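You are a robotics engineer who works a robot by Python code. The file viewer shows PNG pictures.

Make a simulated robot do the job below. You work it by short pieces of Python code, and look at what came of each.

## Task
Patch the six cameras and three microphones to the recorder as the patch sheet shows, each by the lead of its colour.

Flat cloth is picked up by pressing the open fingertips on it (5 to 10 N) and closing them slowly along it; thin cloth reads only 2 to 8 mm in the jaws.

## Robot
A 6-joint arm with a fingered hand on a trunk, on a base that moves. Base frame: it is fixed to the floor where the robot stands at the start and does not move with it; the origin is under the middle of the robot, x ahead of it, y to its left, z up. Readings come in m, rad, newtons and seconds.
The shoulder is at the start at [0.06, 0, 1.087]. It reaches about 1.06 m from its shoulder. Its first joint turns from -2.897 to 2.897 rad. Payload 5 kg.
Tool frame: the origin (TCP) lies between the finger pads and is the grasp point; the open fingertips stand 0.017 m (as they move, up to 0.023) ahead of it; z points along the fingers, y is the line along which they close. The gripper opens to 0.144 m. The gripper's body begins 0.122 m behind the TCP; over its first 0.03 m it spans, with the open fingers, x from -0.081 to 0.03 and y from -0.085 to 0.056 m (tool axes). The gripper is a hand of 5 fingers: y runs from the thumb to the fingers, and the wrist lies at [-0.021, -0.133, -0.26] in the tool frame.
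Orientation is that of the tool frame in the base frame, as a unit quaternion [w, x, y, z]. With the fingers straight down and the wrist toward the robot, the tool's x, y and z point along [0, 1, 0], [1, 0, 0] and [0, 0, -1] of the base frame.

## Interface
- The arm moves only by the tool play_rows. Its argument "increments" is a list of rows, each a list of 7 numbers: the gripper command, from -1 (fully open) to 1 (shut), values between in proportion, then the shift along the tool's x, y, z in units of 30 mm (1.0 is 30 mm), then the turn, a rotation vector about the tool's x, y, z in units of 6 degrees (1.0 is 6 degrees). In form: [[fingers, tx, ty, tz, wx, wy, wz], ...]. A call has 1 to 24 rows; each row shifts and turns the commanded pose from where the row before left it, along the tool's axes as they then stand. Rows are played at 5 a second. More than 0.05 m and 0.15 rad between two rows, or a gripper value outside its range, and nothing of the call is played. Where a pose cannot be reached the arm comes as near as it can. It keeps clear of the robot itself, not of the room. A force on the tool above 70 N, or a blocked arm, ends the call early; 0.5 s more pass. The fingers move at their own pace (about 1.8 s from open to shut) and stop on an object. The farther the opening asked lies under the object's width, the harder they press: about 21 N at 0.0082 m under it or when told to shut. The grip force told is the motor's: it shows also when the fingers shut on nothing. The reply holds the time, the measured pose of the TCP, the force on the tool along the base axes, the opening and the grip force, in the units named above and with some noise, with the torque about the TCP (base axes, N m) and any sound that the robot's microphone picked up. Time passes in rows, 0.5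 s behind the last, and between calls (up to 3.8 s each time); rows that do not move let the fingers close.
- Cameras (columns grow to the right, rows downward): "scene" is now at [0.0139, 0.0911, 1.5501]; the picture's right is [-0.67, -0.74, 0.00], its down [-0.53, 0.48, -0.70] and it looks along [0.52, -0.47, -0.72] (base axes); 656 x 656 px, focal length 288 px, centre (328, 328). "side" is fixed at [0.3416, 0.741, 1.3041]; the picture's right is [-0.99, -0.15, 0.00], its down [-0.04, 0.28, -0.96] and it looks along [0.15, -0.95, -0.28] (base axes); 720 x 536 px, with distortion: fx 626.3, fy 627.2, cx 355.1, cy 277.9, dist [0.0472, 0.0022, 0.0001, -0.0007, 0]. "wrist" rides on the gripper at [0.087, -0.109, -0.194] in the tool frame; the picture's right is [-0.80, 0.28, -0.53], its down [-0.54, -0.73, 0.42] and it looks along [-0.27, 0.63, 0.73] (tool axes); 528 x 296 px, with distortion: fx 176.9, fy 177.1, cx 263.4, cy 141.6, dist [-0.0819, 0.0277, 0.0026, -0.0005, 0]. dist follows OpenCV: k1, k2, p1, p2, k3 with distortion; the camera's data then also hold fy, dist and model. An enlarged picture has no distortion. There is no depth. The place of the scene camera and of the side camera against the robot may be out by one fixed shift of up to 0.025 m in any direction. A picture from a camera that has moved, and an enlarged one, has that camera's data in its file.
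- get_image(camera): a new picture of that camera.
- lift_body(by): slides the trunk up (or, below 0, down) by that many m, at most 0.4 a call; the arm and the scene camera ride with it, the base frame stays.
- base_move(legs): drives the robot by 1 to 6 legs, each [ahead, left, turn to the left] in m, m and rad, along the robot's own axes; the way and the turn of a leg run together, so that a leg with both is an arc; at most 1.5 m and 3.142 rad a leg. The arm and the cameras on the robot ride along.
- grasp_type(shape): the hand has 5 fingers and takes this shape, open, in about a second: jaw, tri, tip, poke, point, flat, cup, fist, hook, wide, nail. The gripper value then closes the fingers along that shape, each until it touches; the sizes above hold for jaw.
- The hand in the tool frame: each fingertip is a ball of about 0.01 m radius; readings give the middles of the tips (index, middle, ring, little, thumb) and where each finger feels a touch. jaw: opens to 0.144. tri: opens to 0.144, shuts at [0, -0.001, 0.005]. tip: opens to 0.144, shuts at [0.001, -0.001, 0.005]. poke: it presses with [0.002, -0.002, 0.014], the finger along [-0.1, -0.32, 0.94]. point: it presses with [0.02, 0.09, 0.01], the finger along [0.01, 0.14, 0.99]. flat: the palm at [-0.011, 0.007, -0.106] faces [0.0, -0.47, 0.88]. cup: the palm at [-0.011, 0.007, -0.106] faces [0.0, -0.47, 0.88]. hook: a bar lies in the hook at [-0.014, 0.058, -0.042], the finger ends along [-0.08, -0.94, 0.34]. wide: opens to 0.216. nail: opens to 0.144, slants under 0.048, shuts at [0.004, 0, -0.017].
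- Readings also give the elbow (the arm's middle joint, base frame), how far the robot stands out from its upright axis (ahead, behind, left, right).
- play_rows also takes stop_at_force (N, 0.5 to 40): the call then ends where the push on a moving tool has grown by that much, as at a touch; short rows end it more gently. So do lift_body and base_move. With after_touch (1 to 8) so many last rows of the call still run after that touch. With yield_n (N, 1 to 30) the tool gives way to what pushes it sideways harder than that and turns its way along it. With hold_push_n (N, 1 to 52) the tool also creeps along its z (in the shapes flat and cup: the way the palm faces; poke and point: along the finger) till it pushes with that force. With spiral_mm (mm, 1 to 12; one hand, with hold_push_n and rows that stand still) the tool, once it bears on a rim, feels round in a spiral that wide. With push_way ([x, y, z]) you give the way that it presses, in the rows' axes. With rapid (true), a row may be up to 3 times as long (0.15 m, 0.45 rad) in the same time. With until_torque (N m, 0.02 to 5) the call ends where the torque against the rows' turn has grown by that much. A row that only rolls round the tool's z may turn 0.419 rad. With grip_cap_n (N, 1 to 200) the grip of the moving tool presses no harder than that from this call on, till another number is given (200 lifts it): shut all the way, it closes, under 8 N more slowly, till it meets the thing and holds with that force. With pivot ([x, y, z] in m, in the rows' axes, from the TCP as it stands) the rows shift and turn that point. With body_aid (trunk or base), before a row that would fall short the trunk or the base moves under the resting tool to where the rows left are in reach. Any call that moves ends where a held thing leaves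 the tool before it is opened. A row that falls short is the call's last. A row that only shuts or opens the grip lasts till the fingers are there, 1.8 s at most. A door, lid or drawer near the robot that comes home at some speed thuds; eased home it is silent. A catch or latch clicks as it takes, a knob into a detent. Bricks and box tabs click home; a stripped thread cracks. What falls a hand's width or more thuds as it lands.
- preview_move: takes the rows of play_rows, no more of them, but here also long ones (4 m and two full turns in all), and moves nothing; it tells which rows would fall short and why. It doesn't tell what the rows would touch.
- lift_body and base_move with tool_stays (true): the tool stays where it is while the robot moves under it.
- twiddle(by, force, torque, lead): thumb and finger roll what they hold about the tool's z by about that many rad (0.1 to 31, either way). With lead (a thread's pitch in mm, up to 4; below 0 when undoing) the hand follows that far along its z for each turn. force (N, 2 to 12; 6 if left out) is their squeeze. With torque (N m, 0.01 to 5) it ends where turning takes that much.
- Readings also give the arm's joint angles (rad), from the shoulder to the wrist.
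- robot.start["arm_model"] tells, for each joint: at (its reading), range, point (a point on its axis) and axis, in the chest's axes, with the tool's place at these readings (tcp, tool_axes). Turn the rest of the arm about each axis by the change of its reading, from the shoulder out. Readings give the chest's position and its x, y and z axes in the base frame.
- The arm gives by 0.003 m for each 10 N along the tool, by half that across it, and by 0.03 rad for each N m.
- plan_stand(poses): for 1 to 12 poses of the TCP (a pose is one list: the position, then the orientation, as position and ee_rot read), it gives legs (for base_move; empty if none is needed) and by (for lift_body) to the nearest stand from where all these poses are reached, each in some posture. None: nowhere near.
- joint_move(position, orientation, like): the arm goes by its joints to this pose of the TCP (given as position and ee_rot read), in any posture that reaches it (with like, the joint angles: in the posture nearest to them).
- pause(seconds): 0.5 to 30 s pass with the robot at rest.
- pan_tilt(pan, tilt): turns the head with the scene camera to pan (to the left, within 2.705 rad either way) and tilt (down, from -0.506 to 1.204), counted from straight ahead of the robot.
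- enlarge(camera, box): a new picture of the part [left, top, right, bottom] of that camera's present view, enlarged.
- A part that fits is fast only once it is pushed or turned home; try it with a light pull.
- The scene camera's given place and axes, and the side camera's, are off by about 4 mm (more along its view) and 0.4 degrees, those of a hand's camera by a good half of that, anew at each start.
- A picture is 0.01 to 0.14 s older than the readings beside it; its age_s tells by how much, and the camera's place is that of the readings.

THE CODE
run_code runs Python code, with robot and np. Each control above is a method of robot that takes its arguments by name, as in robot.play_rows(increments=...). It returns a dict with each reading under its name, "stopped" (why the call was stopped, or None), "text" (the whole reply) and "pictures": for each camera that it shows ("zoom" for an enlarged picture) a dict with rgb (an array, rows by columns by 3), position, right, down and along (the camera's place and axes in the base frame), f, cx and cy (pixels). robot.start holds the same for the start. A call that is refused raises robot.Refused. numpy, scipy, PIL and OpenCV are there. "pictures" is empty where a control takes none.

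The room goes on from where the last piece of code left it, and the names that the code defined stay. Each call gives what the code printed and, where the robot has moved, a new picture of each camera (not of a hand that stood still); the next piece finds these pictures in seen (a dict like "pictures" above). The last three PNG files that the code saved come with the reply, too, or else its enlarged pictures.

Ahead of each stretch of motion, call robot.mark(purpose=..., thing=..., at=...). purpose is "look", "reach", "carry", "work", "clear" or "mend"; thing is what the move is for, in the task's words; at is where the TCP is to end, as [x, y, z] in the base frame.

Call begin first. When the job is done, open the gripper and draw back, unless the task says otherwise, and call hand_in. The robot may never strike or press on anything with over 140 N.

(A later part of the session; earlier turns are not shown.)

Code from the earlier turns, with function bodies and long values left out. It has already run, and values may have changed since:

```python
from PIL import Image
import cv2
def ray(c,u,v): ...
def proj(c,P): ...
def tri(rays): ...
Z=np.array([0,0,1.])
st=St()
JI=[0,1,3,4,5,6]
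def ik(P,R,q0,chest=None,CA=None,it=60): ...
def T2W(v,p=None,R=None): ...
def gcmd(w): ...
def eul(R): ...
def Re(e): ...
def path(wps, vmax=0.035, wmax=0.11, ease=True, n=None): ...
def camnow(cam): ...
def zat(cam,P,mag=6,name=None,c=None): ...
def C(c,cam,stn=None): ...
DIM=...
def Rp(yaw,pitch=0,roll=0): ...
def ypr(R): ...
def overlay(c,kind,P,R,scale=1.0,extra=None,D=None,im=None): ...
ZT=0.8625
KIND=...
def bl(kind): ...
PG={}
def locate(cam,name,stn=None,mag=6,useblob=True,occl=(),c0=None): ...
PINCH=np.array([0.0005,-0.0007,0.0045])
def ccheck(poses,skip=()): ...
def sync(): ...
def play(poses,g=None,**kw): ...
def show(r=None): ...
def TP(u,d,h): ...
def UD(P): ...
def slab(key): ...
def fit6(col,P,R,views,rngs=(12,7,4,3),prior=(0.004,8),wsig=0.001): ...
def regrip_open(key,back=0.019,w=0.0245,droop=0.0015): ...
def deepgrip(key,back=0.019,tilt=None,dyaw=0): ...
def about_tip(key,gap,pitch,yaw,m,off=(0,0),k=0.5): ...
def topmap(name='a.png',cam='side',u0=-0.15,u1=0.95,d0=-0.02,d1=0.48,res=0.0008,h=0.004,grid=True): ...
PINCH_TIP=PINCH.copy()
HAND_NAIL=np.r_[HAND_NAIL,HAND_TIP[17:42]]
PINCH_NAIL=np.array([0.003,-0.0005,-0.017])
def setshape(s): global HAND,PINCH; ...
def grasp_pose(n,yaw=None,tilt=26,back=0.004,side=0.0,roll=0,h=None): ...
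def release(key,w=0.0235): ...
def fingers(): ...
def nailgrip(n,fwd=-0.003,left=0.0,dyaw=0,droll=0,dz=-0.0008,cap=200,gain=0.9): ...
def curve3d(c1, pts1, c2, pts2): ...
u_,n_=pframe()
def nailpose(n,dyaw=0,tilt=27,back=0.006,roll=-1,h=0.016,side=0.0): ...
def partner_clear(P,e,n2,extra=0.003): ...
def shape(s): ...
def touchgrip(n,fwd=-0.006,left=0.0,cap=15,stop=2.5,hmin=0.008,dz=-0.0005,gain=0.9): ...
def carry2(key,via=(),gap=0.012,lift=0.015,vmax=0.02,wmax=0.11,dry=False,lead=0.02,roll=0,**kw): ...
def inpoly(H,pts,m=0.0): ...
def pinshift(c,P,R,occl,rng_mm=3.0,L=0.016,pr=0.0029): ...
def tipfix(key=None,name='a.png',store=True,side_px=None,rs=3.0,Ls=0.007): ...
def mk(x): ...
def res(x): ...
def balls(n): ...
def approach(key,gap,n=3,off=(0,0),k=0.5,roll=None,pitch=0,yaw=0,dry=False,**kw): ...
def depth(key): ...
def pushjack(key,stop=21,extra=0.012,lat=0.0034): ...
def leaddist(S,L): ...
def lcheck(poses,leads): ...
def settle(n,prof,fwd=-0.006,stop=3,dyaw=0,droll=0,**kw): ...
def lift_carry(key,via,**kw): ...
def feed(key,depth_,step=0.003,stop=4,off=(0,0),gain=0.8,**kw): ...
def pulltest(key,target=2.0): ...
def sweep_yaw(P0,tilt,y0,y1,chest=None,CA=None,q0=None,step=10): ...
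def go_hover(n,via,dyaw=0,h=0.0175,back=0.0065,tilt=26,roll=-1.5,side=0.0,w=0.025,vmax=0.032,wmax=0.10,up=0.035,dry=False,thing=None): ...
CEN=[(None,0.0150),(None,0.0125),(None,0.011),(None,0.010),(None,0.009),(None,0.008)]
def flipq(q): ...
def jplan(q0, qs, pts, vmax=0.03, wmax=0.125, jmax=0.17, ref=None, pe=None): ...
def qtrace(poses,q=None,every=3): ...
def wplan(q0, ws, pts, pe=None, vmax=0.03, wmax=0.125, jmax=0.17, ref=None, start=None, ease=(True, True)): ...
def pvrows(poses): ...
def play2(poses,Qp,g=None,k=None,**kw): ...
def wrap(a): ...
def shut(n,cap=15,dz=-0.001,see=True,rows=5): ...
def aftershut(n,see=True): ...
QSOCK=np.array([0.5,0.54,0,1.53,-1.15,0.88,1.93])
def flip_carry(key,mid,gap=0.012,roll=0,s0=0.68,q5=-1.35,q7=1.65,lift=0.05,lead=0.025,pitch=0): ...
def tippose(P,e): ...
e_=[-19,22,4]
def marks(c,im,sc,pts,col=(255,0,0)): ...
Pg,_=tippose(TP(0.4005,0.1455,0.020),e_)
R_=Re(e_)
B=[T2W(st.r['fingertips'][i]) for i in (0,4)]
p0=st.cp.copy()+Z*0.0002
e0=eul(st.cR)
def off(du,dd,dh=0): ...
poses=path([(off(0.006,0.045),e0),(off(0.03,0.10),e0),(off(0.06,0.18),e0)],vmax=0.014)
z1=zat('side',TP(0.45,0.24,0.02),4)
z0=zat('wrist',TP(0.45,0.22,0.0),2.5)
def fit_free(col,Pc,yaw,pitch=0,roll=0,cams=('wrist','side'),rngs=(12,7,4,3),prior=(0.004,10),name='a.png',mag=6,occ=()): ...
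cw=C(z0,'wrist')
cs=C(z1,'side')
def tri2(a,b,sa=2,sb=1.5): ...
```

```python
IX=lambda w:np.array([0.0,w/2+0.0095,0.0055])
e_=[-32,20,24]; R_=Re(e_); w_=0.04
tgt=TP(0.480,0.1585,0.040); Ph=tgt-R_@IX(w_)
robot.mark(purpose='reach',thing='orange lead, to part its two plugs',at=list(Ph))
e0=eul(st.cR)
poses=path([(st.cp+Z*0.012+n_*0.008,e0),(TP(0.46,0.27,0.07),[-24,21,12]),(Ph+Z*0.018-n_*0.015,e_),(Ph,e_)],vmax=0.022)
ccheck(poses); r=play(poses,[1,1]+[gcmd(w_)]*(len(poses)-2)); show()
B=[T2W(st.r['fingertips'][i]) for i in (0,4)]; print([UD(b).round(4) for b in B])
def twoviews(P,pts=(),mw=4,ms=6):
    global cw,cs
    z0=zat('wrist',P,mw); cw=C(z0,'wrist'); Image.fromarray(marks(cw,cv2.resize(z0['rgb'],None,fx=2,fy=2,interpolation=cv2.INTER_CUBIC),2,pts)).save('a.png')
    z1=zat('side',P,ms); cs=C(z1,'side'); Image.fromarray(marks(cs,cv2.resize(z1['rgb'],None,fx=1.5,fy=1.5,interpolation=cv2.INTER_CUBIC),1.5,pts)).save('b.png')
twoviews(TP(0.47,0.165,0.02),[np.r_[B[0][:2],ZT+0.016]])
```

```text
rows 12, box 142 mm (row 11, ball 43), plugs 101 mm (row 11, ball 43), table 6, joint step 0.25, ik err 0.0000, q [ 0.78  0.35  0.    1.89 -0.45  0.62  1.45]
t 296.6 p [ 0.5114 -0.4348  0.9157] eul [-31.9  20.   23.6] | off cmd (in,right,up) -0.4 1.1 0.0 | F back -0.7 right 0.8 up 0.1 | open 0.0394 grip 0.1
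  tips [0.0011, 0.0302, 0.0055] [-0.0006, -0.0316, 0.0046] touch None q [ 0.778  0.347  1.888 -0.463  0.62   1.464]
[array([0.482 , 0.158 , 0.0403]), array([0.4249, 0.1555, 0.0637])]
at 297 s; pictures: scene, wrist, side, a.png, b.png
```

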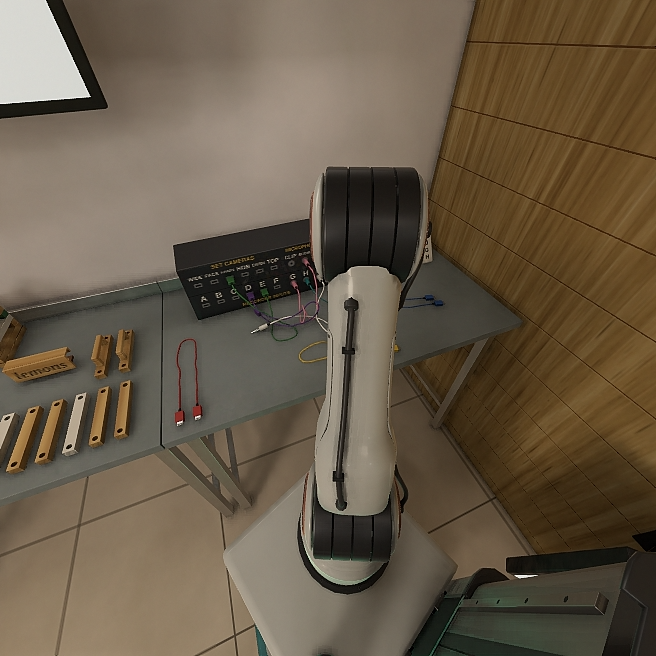

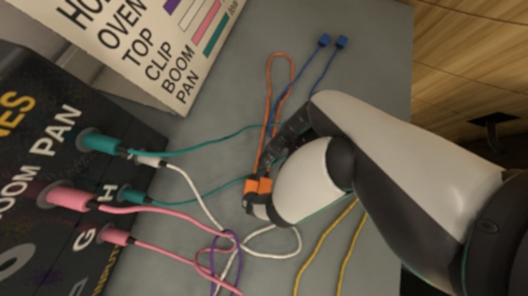

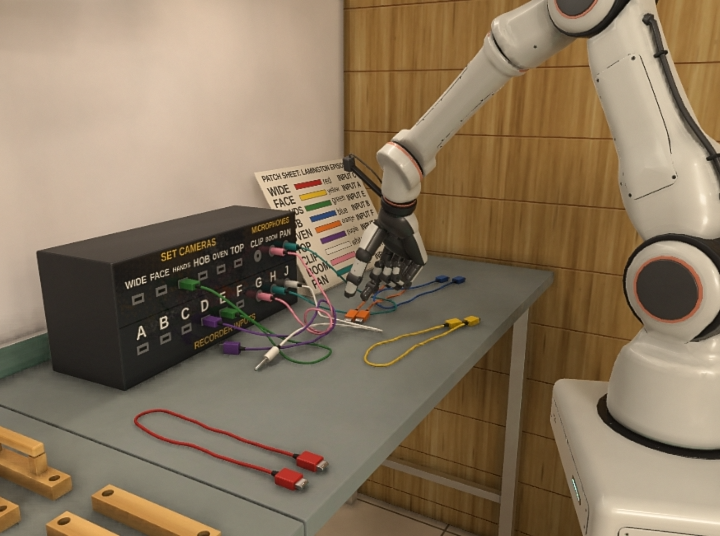

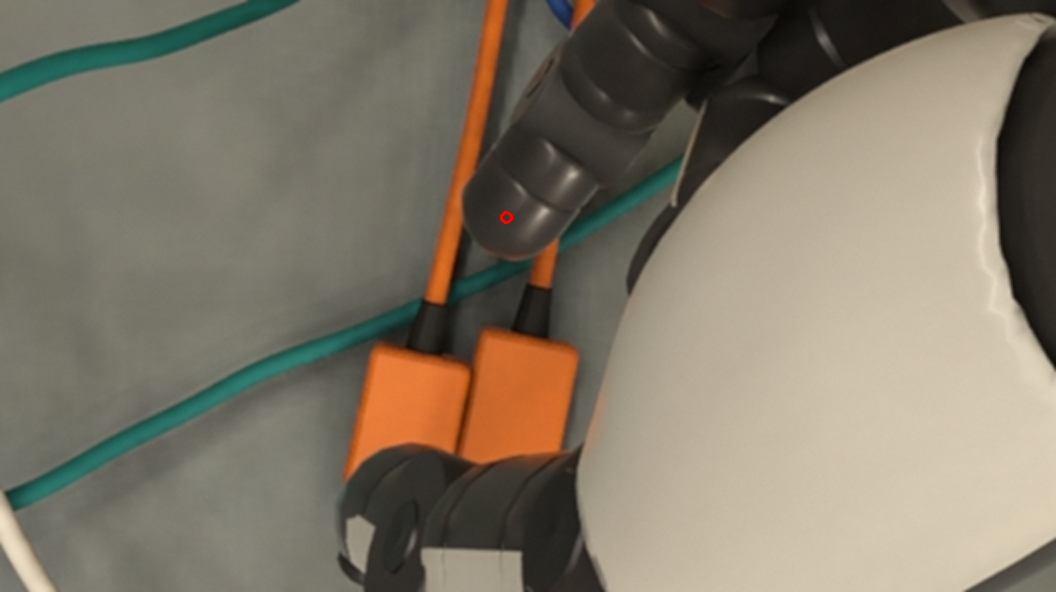

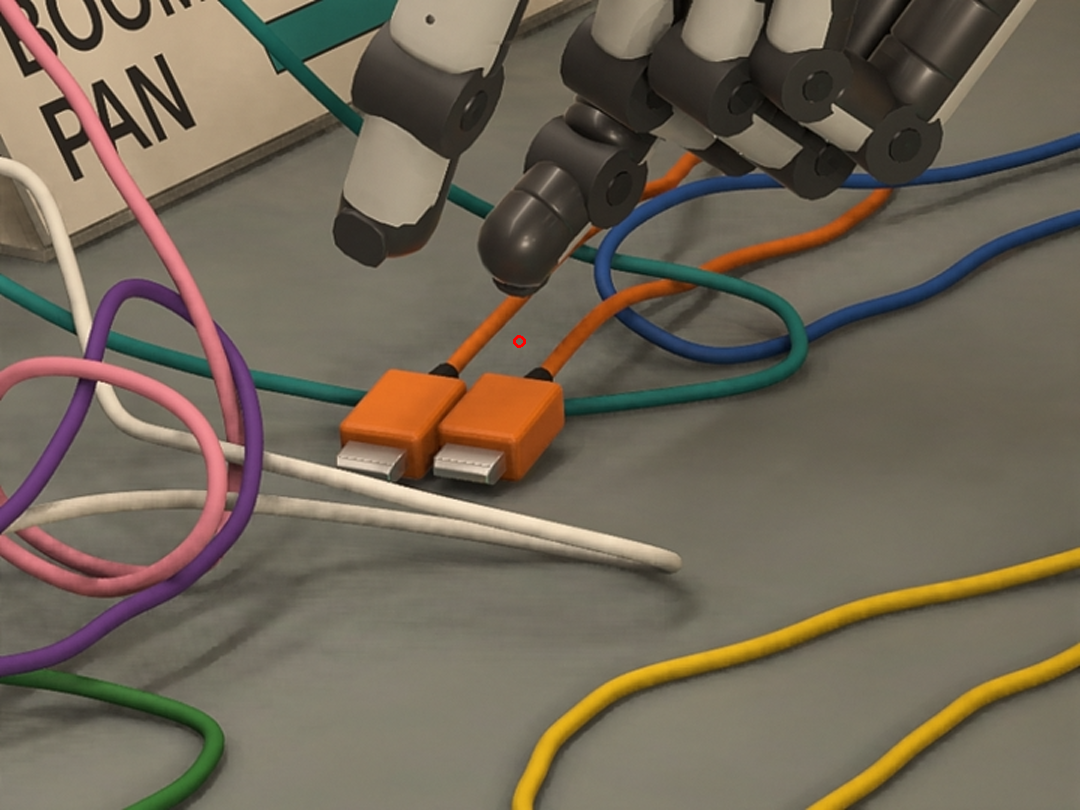

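```python
e_=[-27,20,12]; R_=Re(e_); ti=np.array([0.001,0.0302,0.0055])
def at(uu,dd,hh_): return (TP(uu,dd,hh_)-R_@ti,R_)
poses=path([(at(0.4785,0.1585,0.034)[0],e_)],n=2)+[at(0.4775,0.1585,h) for h in (0.027,0.021,0.0175,0.0165)]
r=play(poses,stop_at_force=4); show(); print(UD(T2W(st.r['fingertips'][0])).round(4))
if not r['stopped']:
    robot.mark(purpose='work',thing='orange lead, to part its two plugs',at=list(at(0.482,0.222,0.0165)[0]))
    r=play([at(0.4775+0.07*x,0.1585+x,0.0165) for x in (0.004,0.012,0.023,0.035,0.047,0.057,0.063)]); show()
twoviews(TP(0.47,0.19,0.02),mw=3.5,ms=5)
```

```text
t 298.5 p [ 0.512  -0.4273  0.8871] eul [-27.   19.9  11.9] | off cmd (in,right,up) -1.5 -0.3 0.3 | F back 0.1 right -0.6 up 0.1 | open 0.039 grip 0.1
  tips [0.0011, 0.0302, 0.0055] [-0.0006, -0.0316, 0.0046] touch None q [ 0.674  0.377  1.957 -0.949  0.6    1.939]
[0.4772 0.1599 0.0169]
t 300.5 p [ 0.4505 -0.4104  0.8886] eul [-27.   20.   11.8] | off cmd (in,right,up) -2.1 -0.7 1.8 | F back 0.0 right -0.3 up 0.7 | open 0.039 grip 0.1
  tips [0.0011, 0.0302, 0.0055] [-0.0006, -0.0316, 0.0046] touch None q [ 0.733  0.246  2.147 -1.     0.518  1.995]
at 300 s; pictures: scene, wrist, side, a.png, b.png
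```

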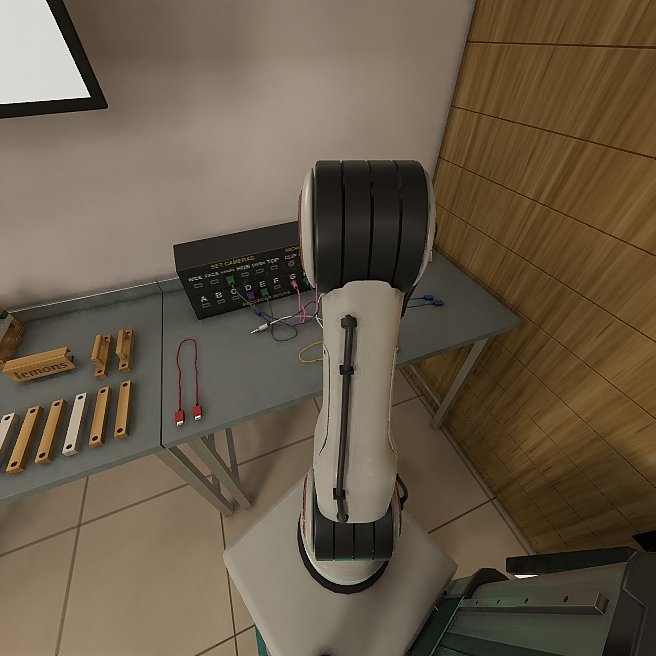

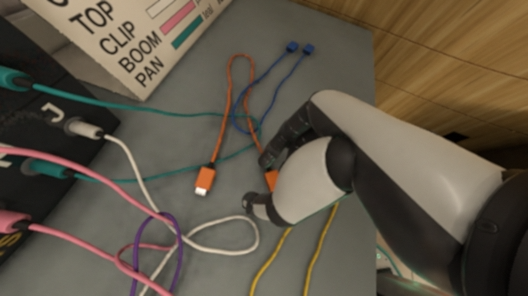

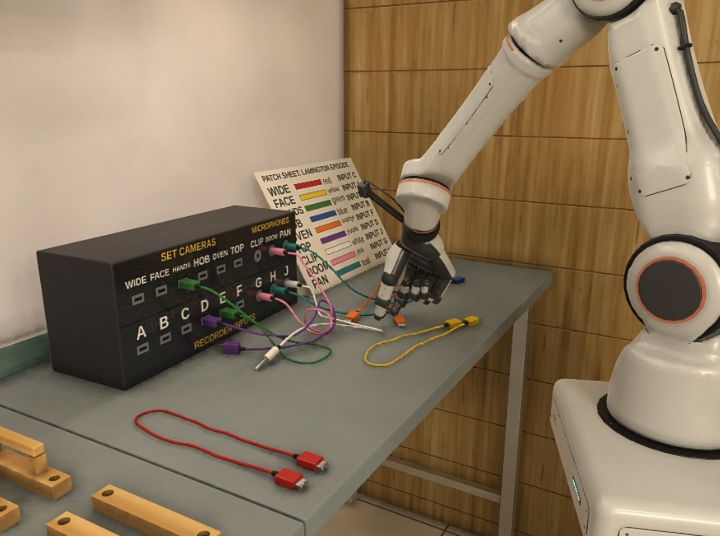

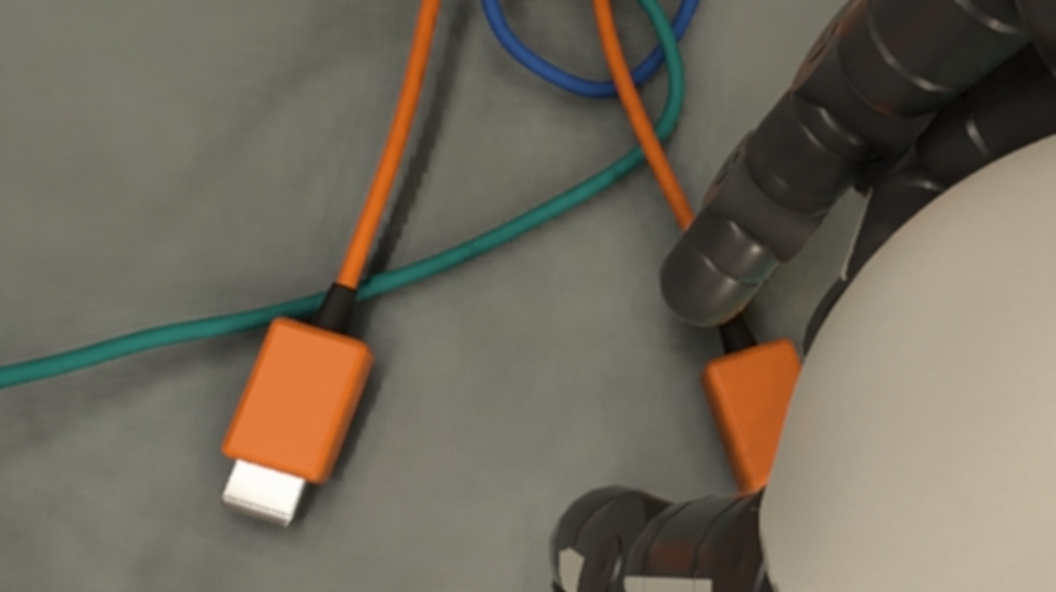

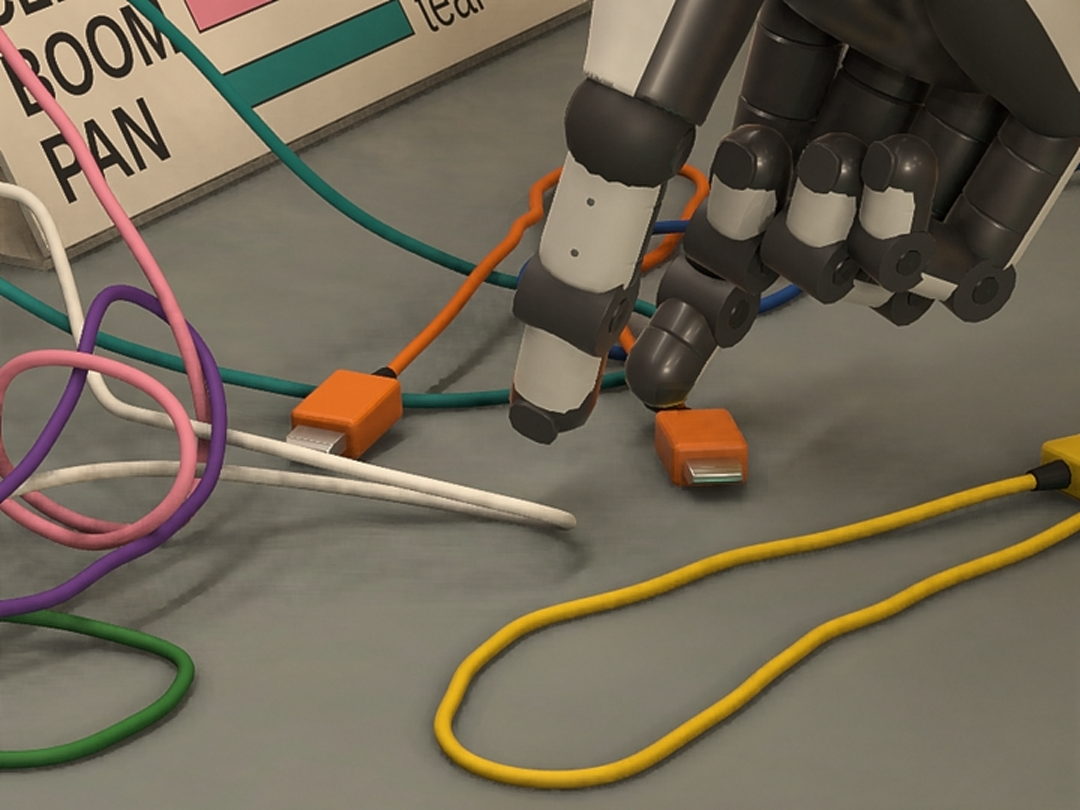

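```python
import inspect
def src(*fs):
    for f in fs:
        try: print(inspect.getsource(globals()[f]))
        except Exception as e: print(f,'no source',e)
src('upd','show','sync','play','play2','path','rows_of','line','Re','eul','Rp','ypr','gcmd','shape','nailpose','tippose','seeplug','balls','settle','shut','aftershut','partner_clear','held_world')
```

```text
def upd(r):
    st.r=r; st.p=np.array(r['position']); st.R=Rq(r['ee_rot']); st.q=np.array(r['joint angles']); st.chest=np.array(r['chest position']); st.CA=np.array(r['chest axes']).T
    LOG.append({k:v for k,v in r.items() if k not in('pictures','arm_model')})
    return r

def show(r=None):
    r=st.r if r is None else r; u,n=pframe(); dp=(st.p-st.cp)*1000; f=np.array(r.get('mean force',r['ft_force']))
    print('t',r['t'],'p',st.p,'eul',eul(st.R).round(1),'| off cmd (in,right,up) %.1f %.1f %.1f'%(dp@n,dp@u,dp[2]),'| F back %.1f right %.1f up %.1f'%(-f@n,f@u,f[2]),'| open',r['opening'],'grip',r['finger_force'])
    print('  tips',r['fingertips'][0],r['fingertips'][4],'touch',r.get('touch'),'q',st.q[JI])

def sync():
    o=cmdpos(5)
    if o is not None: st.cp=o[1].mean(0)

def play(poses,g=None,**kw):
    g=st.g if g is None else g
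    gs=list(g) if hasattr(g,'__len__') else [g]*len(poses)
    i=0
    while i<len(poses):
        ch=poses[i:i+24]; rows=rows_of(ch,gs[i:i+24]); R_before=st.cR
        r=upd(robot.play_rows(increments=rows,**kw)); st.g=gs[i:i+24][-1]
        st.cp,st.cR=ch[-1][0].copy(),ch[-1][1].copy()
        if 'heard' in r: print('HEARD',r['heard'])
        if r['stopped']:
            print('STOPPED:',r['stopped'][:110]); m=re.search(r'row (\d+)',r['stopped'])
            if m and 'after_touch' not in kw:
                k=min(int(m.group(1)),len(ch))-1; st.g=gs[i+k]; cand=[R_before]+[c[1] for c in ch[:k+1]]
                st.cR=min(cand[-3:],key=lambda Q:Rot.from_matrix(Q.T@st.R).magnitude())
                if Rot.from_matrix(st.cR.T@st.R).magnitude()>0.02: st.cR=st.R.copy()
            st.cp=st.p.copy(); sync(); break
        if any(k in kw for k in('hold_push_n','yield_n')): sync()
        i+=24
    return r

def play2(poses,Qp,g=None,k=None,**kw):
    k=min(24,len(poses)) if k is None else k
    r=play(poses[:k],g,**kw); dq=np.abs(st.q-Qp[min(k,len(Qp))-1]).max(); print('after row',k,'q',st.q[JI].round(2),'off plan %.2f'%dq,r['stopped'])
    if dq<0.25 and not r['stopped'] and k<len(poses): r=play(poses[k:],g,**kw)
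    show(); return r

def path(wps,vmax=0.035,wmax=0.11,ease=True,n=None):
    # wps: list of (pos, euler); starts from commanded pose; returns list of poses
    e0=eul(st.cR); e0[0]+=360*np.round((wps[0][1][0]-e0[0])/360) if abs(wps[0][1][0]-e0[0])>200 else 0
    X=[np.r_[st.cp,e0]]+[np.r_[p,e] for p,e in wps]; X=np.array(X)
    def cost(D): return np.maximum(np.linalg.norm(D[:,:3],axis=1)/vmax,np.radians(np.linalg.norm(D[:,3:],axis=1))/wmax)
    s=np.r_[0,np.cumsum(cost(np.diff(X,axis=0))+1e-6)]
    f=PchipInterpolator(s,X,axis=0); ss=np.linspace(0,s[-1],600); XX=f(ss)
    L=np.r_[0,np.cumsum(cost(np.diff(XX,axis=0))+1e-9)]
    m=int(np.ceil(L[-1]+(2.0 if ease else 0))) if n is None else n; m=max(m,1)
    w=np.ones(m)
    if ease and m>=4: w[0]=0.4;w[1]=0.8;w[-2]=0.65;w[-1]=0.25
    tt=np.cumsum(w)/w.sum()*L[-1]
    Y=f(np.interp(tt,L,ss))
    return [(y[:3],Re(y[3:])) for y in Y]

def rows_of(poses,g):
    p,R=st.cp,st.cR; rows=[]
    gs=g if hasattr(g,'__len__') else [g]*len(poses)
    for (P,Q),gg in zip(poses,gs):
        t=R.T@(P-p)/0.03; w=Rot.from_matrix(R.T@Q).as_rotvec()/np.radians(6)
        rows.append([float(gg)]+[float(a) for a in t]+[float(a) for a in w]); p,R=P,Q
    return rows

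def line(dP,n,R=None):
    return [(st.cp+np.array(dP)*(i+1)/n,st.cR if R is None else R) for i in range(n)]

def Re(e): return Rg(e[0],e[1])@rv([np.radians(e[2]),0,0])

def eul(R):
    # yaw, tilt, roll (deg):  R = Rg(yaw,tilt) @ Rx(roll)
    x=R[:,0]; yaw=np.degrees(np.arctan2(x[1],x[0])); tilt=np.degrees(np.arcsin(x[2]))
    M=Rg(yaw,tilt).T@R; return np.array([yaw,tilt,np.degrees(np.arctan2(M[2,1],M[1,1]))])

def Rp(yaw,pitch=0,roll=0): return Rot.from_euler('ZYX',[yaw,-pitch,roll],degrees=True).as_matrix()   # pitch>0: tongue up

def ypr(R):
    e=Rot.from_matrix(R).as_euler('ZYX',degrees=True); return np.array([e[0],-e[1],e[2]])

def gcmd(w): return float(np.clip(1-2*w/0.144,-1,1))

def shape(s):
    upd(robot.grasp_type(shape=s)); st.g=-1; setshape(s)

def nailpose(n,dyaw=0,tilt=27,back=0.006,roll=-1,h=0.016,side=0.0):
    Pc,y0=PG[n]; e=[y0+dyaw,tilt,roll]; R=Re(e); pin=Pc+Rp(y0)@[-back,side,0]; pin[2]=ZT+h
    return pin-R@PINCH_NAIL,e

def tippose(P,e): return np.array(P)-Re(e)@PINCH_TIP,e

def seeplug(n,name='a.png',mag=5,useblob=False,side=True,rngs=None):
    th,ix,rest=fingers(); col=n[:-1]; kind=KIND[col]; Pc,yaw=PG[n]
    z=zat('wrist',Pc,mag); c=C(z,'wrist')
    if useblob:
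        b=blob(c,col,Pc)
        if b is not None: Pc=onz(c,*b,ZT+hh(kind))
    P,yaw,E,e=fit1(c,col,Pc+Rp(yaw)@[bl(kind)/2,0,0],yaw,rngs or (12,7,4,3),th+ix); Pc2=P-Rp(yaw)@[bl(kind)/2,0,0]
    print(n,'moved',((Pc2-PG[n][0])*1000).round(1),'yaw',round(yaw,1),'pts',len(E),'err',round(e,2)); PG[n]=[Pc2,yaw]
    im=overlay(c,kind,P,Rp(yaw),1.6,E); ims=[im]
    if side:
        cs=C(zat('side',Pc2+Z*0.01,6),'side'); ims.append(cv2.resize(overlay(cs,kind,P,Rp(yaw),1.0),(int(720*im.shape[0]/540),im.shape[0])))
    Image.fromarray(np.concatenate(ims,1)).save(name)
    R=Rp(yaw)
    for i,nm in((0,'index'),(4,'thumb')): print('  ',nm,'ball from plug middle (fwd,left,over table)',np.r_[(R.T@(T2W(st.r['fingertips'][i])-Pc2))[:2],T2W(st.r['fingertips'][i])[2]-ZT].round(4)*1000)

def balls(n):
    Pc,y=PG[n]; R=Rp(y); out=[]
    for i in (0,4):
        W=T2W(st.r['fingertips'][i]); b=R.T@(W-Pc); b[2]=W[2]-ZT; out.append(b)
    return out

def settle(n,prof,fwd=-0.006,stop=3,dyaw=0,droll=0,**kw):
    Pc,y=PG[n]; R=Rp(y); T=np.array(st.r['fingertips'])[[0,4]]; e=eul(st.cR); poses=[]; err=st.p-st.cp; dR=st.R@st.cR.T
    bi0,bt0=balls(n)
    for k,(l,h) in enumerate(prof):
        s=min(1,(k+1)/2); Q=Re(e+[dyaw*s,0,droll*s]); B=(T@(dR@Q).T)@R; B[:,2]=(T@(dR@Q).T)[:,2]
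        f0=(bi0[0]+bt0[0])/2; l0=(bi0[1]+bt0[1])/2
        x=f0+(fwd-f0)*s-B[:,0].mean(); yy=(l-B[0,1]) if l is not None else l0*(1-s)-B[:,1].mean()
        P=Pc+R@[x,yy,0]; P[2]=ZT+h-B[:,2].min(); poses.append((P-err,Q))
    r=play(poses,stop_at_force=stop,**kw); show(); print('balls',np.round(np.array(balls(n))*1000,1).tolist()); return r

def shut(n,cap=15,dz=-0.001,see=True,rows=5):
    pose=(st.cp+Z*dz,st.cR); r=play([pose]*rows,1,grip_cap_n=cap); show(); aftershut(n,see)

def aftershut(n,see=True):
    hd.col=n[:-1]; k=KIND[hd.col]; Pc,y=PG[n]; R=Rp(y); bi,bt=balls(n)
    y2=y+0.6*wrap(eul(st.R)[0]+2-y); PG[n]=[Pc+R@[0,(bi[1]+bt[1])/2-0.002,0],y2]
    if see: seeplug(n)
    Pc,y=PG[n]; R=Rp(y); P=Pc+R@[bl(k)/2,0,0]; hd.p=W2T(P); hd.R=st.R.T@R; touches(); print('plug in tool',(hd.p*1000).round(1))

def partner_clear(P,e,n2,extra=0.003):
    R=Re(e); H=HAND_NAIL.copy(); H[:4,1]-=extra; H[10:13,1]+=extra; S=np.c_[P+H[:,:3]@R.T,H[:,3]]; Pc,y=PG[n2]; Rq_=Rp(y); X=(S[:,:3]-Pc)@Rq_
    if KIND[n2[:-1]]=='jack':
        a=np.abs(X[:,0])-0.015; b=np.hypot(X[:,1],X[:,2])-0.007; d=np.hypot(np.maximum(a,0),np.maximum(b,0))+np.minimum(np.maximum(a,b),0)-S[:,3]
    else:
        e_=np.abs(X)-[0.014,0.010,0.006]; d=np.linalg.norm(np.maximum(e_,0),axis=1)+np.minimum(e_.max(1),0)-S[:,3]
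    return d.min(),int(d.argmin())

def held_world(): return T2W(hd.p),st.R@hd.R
at 300 s; pictures: none, as the robot has not moved
```

```python
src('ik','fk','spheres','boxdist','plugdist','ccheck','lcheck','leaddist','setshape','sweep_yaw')
print(PINCH_NAIL,PINCH_TIP,PINCH,CEN,QSOCK,JI,DIM)
print(HAND_NAIL.round(4))
show()
topmap('a.png')
c=camnow('side'); Image.fromarray(cv2.resize(c['rgb'],None,fx=1.6,fy=1.6,interpolation=cv2.INTER_CUBIC)).save('b.png')
c=camnow('wrist'); Image.fromarray(cv2.resize(c['rgb'],None,fx=2.2,fy=2.2,interpolation=cv2.INTER_CUBIC)).save('c.png')
```

```text
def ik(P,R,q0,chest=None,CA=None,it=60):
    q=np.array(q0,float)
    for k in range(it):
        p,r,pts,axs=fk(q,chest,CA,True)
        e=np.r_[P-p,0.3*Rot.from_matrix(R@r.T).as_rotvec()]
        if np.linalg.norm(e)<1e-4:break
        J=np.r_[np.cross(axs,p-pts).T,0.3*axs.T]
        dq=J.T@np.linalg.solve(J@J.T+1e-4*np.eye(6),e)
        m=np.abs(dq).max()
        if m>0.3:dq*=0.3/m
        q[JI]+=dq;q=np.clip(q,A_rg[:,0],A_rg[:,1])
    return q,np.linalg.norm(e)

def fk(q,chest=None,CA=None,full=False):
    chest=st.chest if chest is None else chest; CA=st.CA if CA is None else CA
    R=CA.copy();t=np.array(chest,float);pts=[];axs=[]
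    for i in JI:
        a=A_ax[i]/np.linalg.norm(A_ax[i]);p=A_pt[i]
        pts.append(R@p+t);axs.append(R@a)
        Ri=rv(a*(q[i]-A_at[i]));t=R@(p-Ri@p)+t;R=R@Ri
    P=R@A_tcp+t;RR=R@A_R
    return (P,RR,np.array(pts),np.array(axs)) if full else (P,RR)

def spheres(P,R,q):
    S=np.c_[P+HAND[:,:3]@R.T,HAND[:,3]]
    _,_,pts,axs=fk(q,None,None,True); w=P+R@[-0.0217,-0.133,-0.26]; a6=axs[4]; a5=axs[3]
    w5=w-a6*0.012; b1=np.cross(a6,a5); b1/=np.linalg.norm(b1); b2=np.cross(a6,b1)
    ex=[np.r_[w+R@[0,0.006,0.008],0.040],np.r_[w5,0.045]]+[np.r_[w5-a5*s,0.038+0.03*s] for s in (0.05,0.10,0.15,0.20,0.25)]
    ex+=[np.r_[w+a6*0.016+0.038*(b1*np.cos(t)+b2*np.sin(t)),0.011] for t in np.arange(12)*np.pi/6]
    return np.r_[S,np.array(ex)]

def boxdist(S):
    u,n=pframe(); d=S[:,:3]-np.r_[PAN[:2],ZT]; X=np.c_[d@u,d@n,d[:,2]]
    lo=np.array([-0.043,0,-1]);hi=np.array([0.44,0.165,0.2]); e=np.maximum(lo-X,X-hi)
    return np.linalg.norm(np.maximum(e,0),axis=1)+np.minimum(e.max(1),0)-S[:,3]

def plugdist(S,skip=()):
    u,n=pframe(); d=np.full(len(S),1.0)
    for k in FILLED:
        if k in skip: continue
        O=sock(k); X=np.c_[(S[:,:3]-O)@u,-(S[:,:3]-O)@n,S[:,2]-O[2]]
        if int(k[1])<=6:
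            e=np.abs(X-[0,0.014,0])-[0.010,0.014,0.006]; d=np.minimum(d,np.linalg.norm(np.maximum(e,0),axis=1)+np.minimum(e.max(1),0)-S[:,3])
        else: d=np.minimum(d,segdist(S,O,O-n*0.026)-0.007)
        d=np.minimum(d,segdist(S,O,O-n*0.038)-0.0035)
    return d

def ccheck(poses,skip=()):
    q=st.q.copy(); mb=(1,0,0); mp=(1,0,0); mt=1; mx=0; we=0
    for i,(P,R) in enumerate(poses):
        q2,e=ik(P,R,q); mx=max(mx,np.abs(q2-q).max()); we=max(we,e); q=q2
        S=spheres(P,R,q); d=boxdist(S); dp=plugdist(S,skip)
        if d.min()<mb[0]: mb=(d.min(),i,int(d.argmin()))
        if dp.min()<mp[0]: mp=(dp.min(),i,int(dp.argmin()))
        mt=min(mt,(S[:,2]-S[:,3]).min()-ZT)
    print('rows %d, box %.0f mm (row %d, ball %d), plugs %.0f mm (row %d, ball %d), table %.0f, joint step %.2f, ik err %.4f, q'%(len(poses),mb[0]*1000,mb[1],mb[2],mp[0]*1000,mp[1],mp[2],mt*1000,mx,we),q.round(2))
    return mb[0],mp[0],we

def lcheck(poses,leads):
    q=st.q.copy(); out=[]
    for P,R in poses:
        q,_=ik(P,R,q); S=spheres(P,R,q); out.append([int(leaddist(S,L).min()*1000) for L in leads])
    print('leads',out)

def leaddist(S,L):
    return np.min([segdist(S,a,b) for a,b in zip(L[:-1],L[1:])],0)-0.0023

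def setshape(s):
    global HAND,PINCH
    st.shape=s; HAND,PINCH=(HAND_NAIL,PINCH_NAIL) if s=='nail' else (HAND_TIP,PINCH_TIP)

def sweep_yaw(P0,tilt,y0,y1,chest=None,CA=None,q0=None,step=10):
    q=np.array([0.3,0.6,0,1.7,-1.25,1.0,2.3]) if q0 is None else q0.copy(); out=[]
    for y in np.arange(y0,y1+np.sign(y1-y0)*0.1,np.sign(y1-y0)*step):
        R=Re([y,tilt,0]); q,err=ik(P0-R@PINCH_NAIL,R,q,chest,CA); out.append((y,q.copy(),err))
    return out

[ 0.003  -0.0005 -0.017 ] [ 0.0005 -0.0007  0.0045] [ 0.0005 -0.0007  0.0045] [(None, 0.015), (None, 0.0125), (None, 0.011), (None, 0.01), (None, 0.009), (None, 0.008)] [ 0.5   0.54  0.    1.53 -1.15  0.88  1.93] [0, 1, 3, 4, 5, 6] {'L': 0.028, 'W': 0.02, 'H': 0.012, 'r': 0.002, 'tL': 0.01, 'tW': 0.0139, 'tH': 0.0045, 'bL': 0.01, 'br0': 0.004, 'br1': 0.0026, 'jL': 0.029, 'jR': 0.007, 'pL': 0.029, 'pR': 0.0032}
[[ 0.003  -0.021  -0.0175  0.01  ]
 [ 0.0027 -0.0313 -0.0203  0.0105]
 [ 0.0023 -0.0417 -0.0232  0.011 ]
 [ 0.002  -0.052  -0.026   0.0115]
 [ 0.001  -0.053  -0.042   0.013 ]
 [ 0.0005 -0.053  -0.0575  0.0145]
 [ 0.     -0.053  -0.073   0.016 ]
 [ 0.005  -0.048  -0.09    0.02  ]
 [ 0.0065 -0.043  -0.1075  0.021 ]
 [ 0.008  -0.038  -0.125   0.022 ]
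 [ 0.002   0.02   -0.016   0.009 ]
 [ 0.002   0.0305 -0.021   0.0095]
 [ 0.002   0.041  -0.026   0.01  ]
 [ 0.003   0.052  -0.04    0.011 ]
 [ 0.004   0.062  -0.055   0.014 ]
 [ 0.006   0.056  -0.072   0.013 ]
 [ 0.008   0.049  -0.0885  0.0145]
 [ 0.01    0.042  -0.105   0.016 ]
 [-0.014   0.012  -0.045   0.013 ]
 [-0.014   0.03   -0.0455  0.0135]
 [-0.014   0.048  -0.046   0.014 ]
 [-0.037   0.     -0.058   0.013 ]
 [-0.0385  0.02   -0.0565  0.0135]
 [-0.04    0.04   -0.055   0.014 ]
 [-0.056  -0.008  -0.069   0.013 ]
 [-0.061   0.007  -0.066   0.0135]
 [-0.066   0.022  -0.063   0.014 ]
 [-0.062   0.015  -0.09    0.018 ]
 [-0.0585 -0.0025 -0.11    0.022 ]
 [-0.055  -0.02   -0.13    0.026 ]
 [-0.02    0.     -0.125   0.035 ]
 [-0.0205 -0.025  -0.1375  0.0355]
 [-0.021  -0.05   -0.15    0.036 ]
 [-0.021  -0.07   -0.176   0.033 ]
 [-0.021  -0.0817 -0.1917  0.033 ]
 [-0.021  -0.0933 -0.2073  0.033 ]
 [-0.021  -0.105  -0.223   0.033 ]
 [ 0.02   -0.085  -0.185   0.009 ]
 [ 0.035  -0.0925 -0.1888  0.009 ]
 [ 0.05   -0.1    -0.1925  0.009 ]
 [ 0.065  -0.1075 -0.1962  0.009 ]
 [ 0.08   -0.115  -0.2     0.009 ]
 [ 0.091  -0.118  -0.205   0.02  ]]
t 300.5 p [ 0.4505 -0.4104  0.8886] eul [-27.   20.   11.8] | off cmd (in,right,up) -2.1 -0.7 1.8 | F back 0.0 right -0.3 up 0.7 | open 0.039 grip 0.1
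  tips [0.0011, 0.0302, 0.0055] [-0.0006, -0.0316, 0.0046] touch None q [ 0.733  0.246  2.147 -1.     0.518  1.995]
at 300 s; pictures: a.png, b.png, c.png
```

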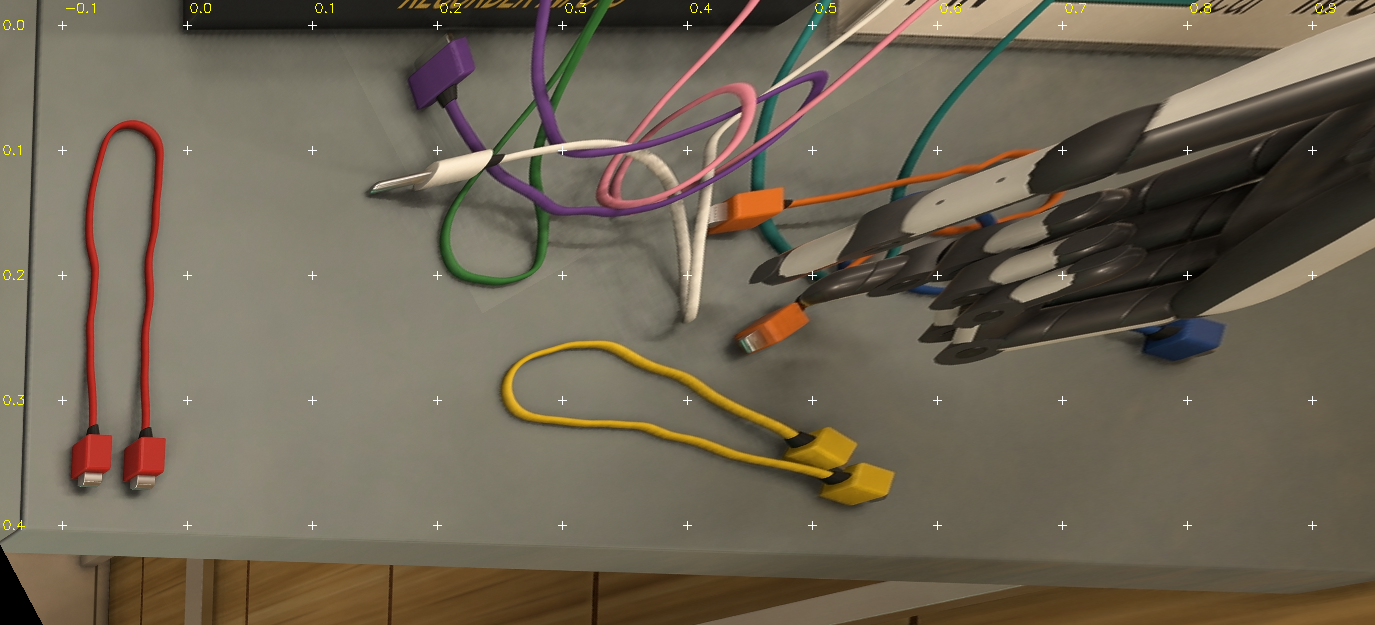

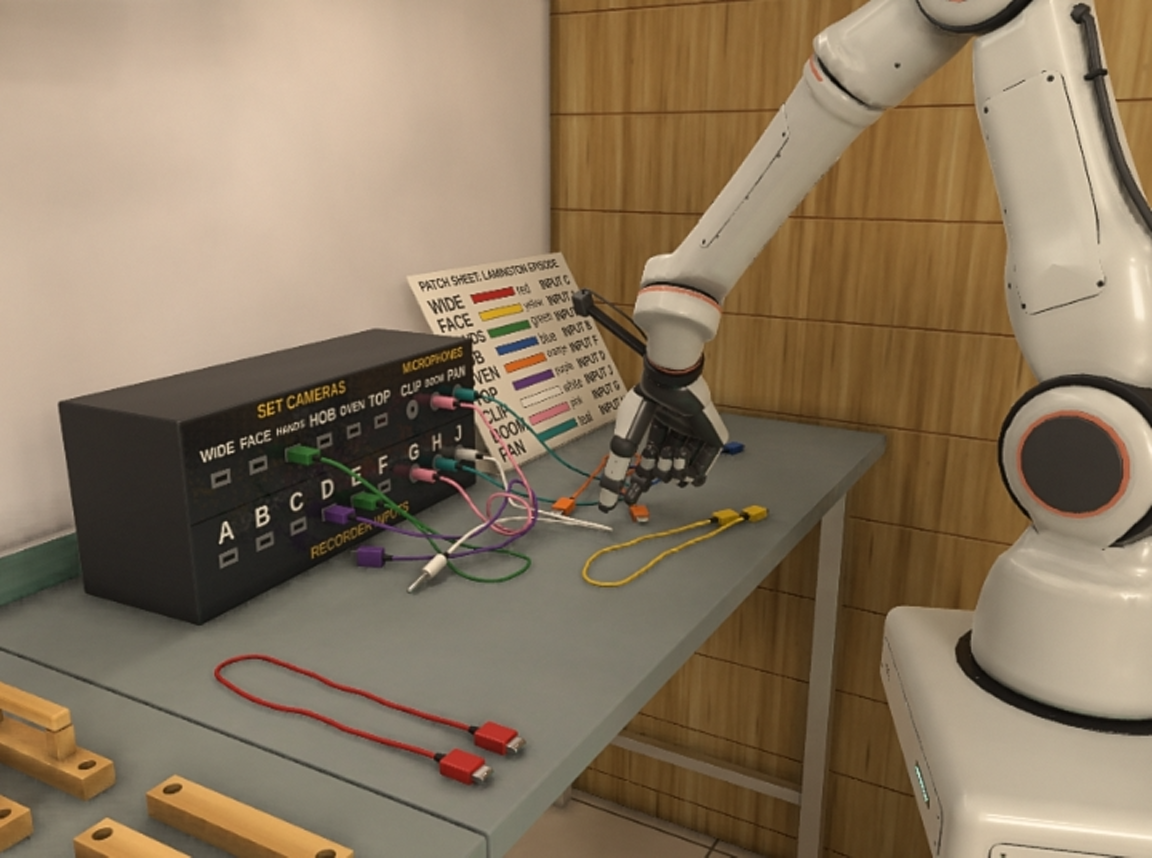

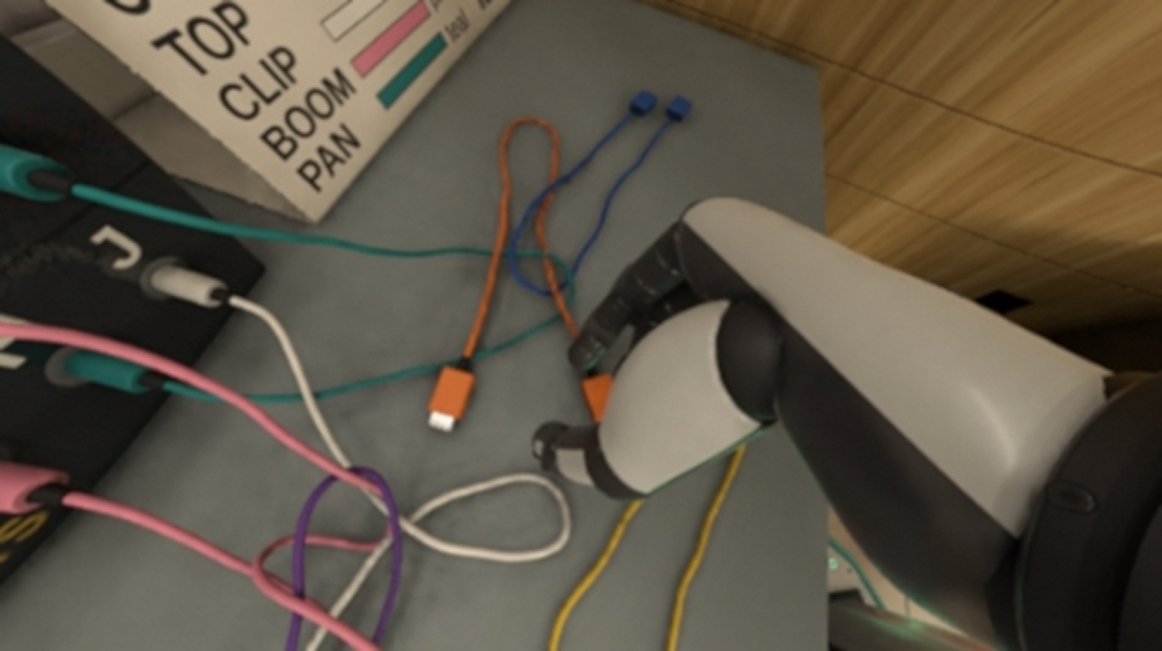

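```python
Pc,R=fit_free('orange',TP(0.465,0.245,0.006),118,cams=('side',),prior=(0.004,6),rngs=(16,10,6,3,3))
PG['orange1']=[np.r_[Pc[:2],ZT+0.0057],ypr(R)[0]]
f=locate('side','orange1',useblob=False); print(UD(f['Pc']),f['yaw'],f['e'])
Image.fromarray(overlay(f['c'],'hdmi',f['P'],Rp(f['yaw']),1.5,f['E'])).save('b.png')
z=zat('scene',Pc,5); Image.fromarray(cv2.resize(z['rgb'],None,fx=1.3,fy=1.3)).save('c.png')
```

```text
orange centre [0.4674 0.2425 0.0036] ypr [105.9   0.1  -0. ] [57] 0.03
[0.4614 0.2451 0.006 ] 105.51984713635183 0.159869859254993
at 300 s; pictures: a.png, b.png, c.png
```

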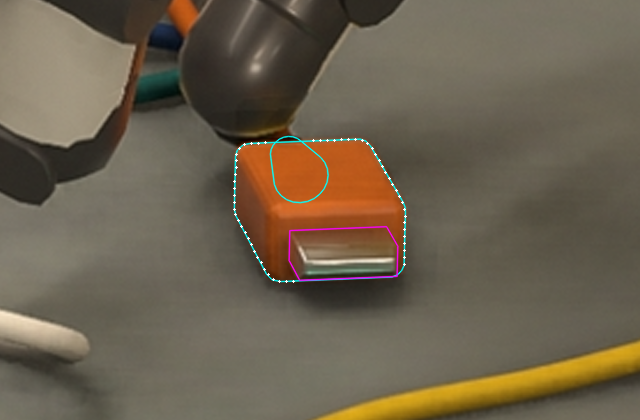

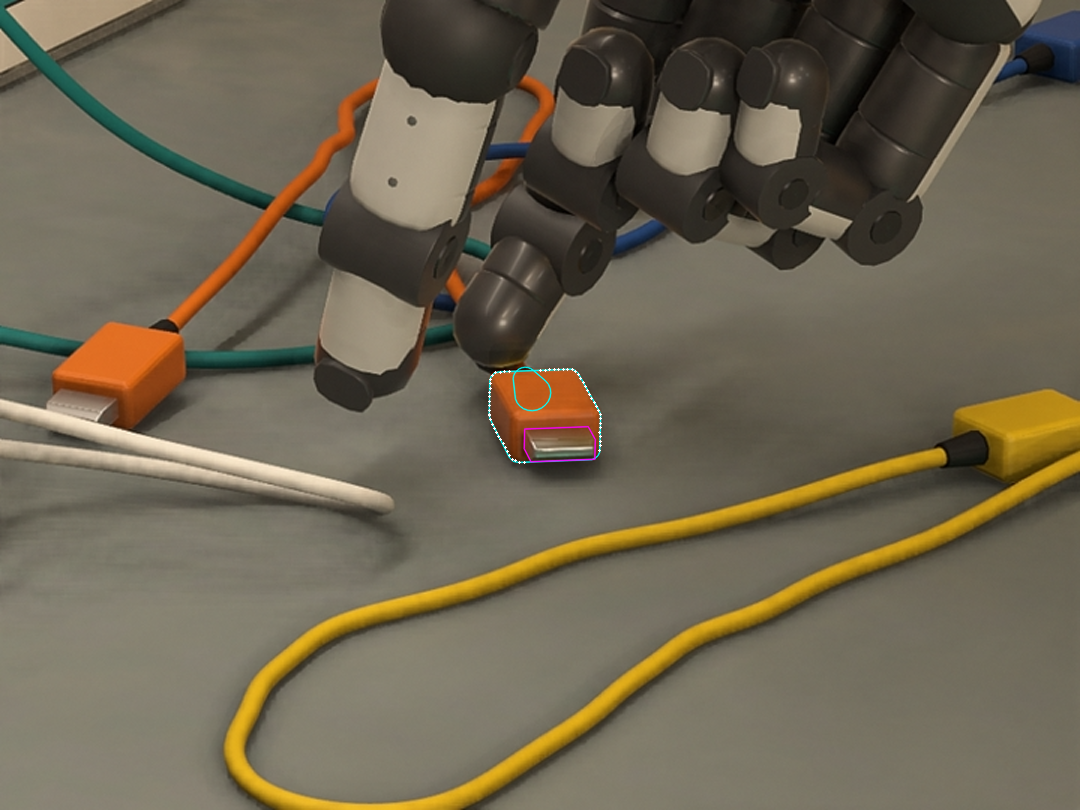

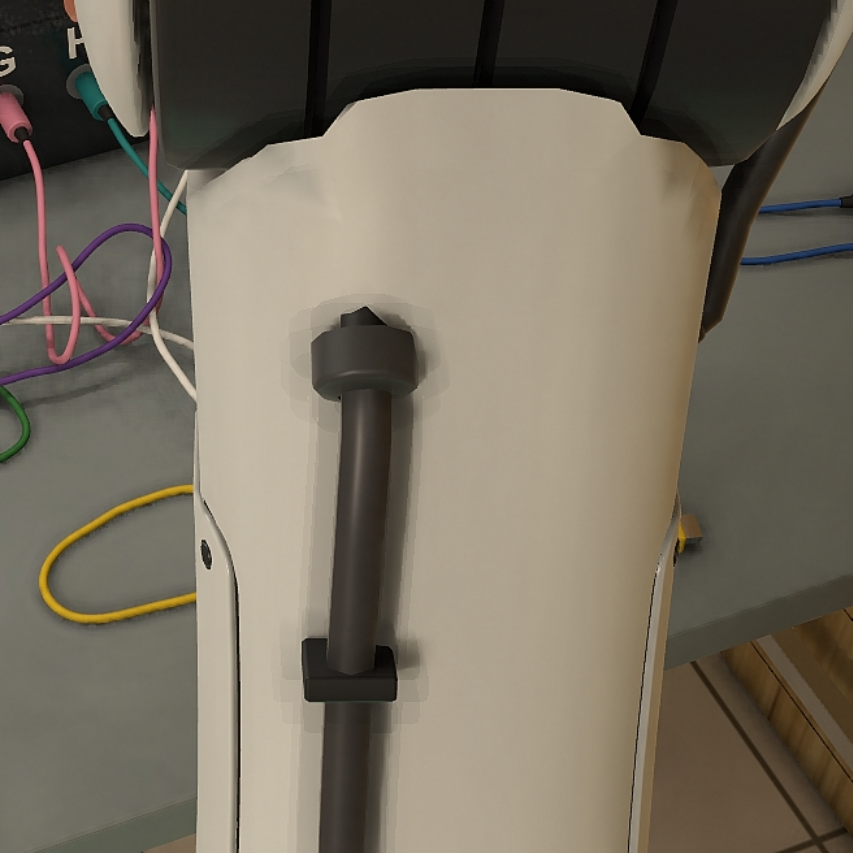

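```python
PG['orange1']=[f['Pc'].copy(),f['yaw']]
Pn,en=nailpose('orange1',dyaw=7,h=0.0175,back=0.008,tilt=26,roll=-1.5)
robot.mark(purpose='reach',thing='orange lead, plug',at=list(Pn))
e0=eul(st.cR); p0=st.cp.copy()
poses=path([(p0+Z*0.02,e0),(p0+Z*0.075-n_*0.025,[-22,20,6])],vmax=0.03)
ccheck(poses); r=play(poses,gcmd(0.04)); show()
shape('nail'); show()
qg,err=ik(Pn+Z*0.035,Re(en),[0.85,0.79,0,1.46,-2.23,-1.97,1.6]); print(qg.round(2),err)
```

```text
rows 5, box 199 mm (row 0, ball 41), plugs 167 mm (row 1, ball 43), table 16, joint step 0.08, ik err 0.0000, q [ 0.72  0.05  0.    2.2  -1.01  0.64  1.84]
t 302.3 p [ 0.4274 -0.4022  0.9628] eul [-21.9  20.    5.9] | off cmd (in,right,up) -1.6 -0.9 1.0 | F back 0.7 right -0.4 up -0.3 | open 0.039 grip 0.1
  tips [0.0011, 0.0302, 0.0055] [-0.0006, -0.0316, 0.0046] touch None q [ 0.716  0.045  2.201 -1.005  0.642  1.824]
t 303.2 p [ 0.4273 -0.4023  0.9628] eul [-21.9  20.    5.9] | off cmd (in,right,up) -1.7 -0.8 1.0 | F back -1.1 right 0.2 up -0.9 | open 0.1342 grip 0.0
  tips [0.0007, 0.0788, 0.0053] [0.0012, -0.081, 0.0036] touch None q [ 0.716  0.045  2.201 -1.005  0.642  1.824]
[ 1.11  0.83  0.    1.29 -1.89 -1.76  2.1 ] 7.739917745036885e-06
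at 303 s; pictures: scene, wrist, side
```

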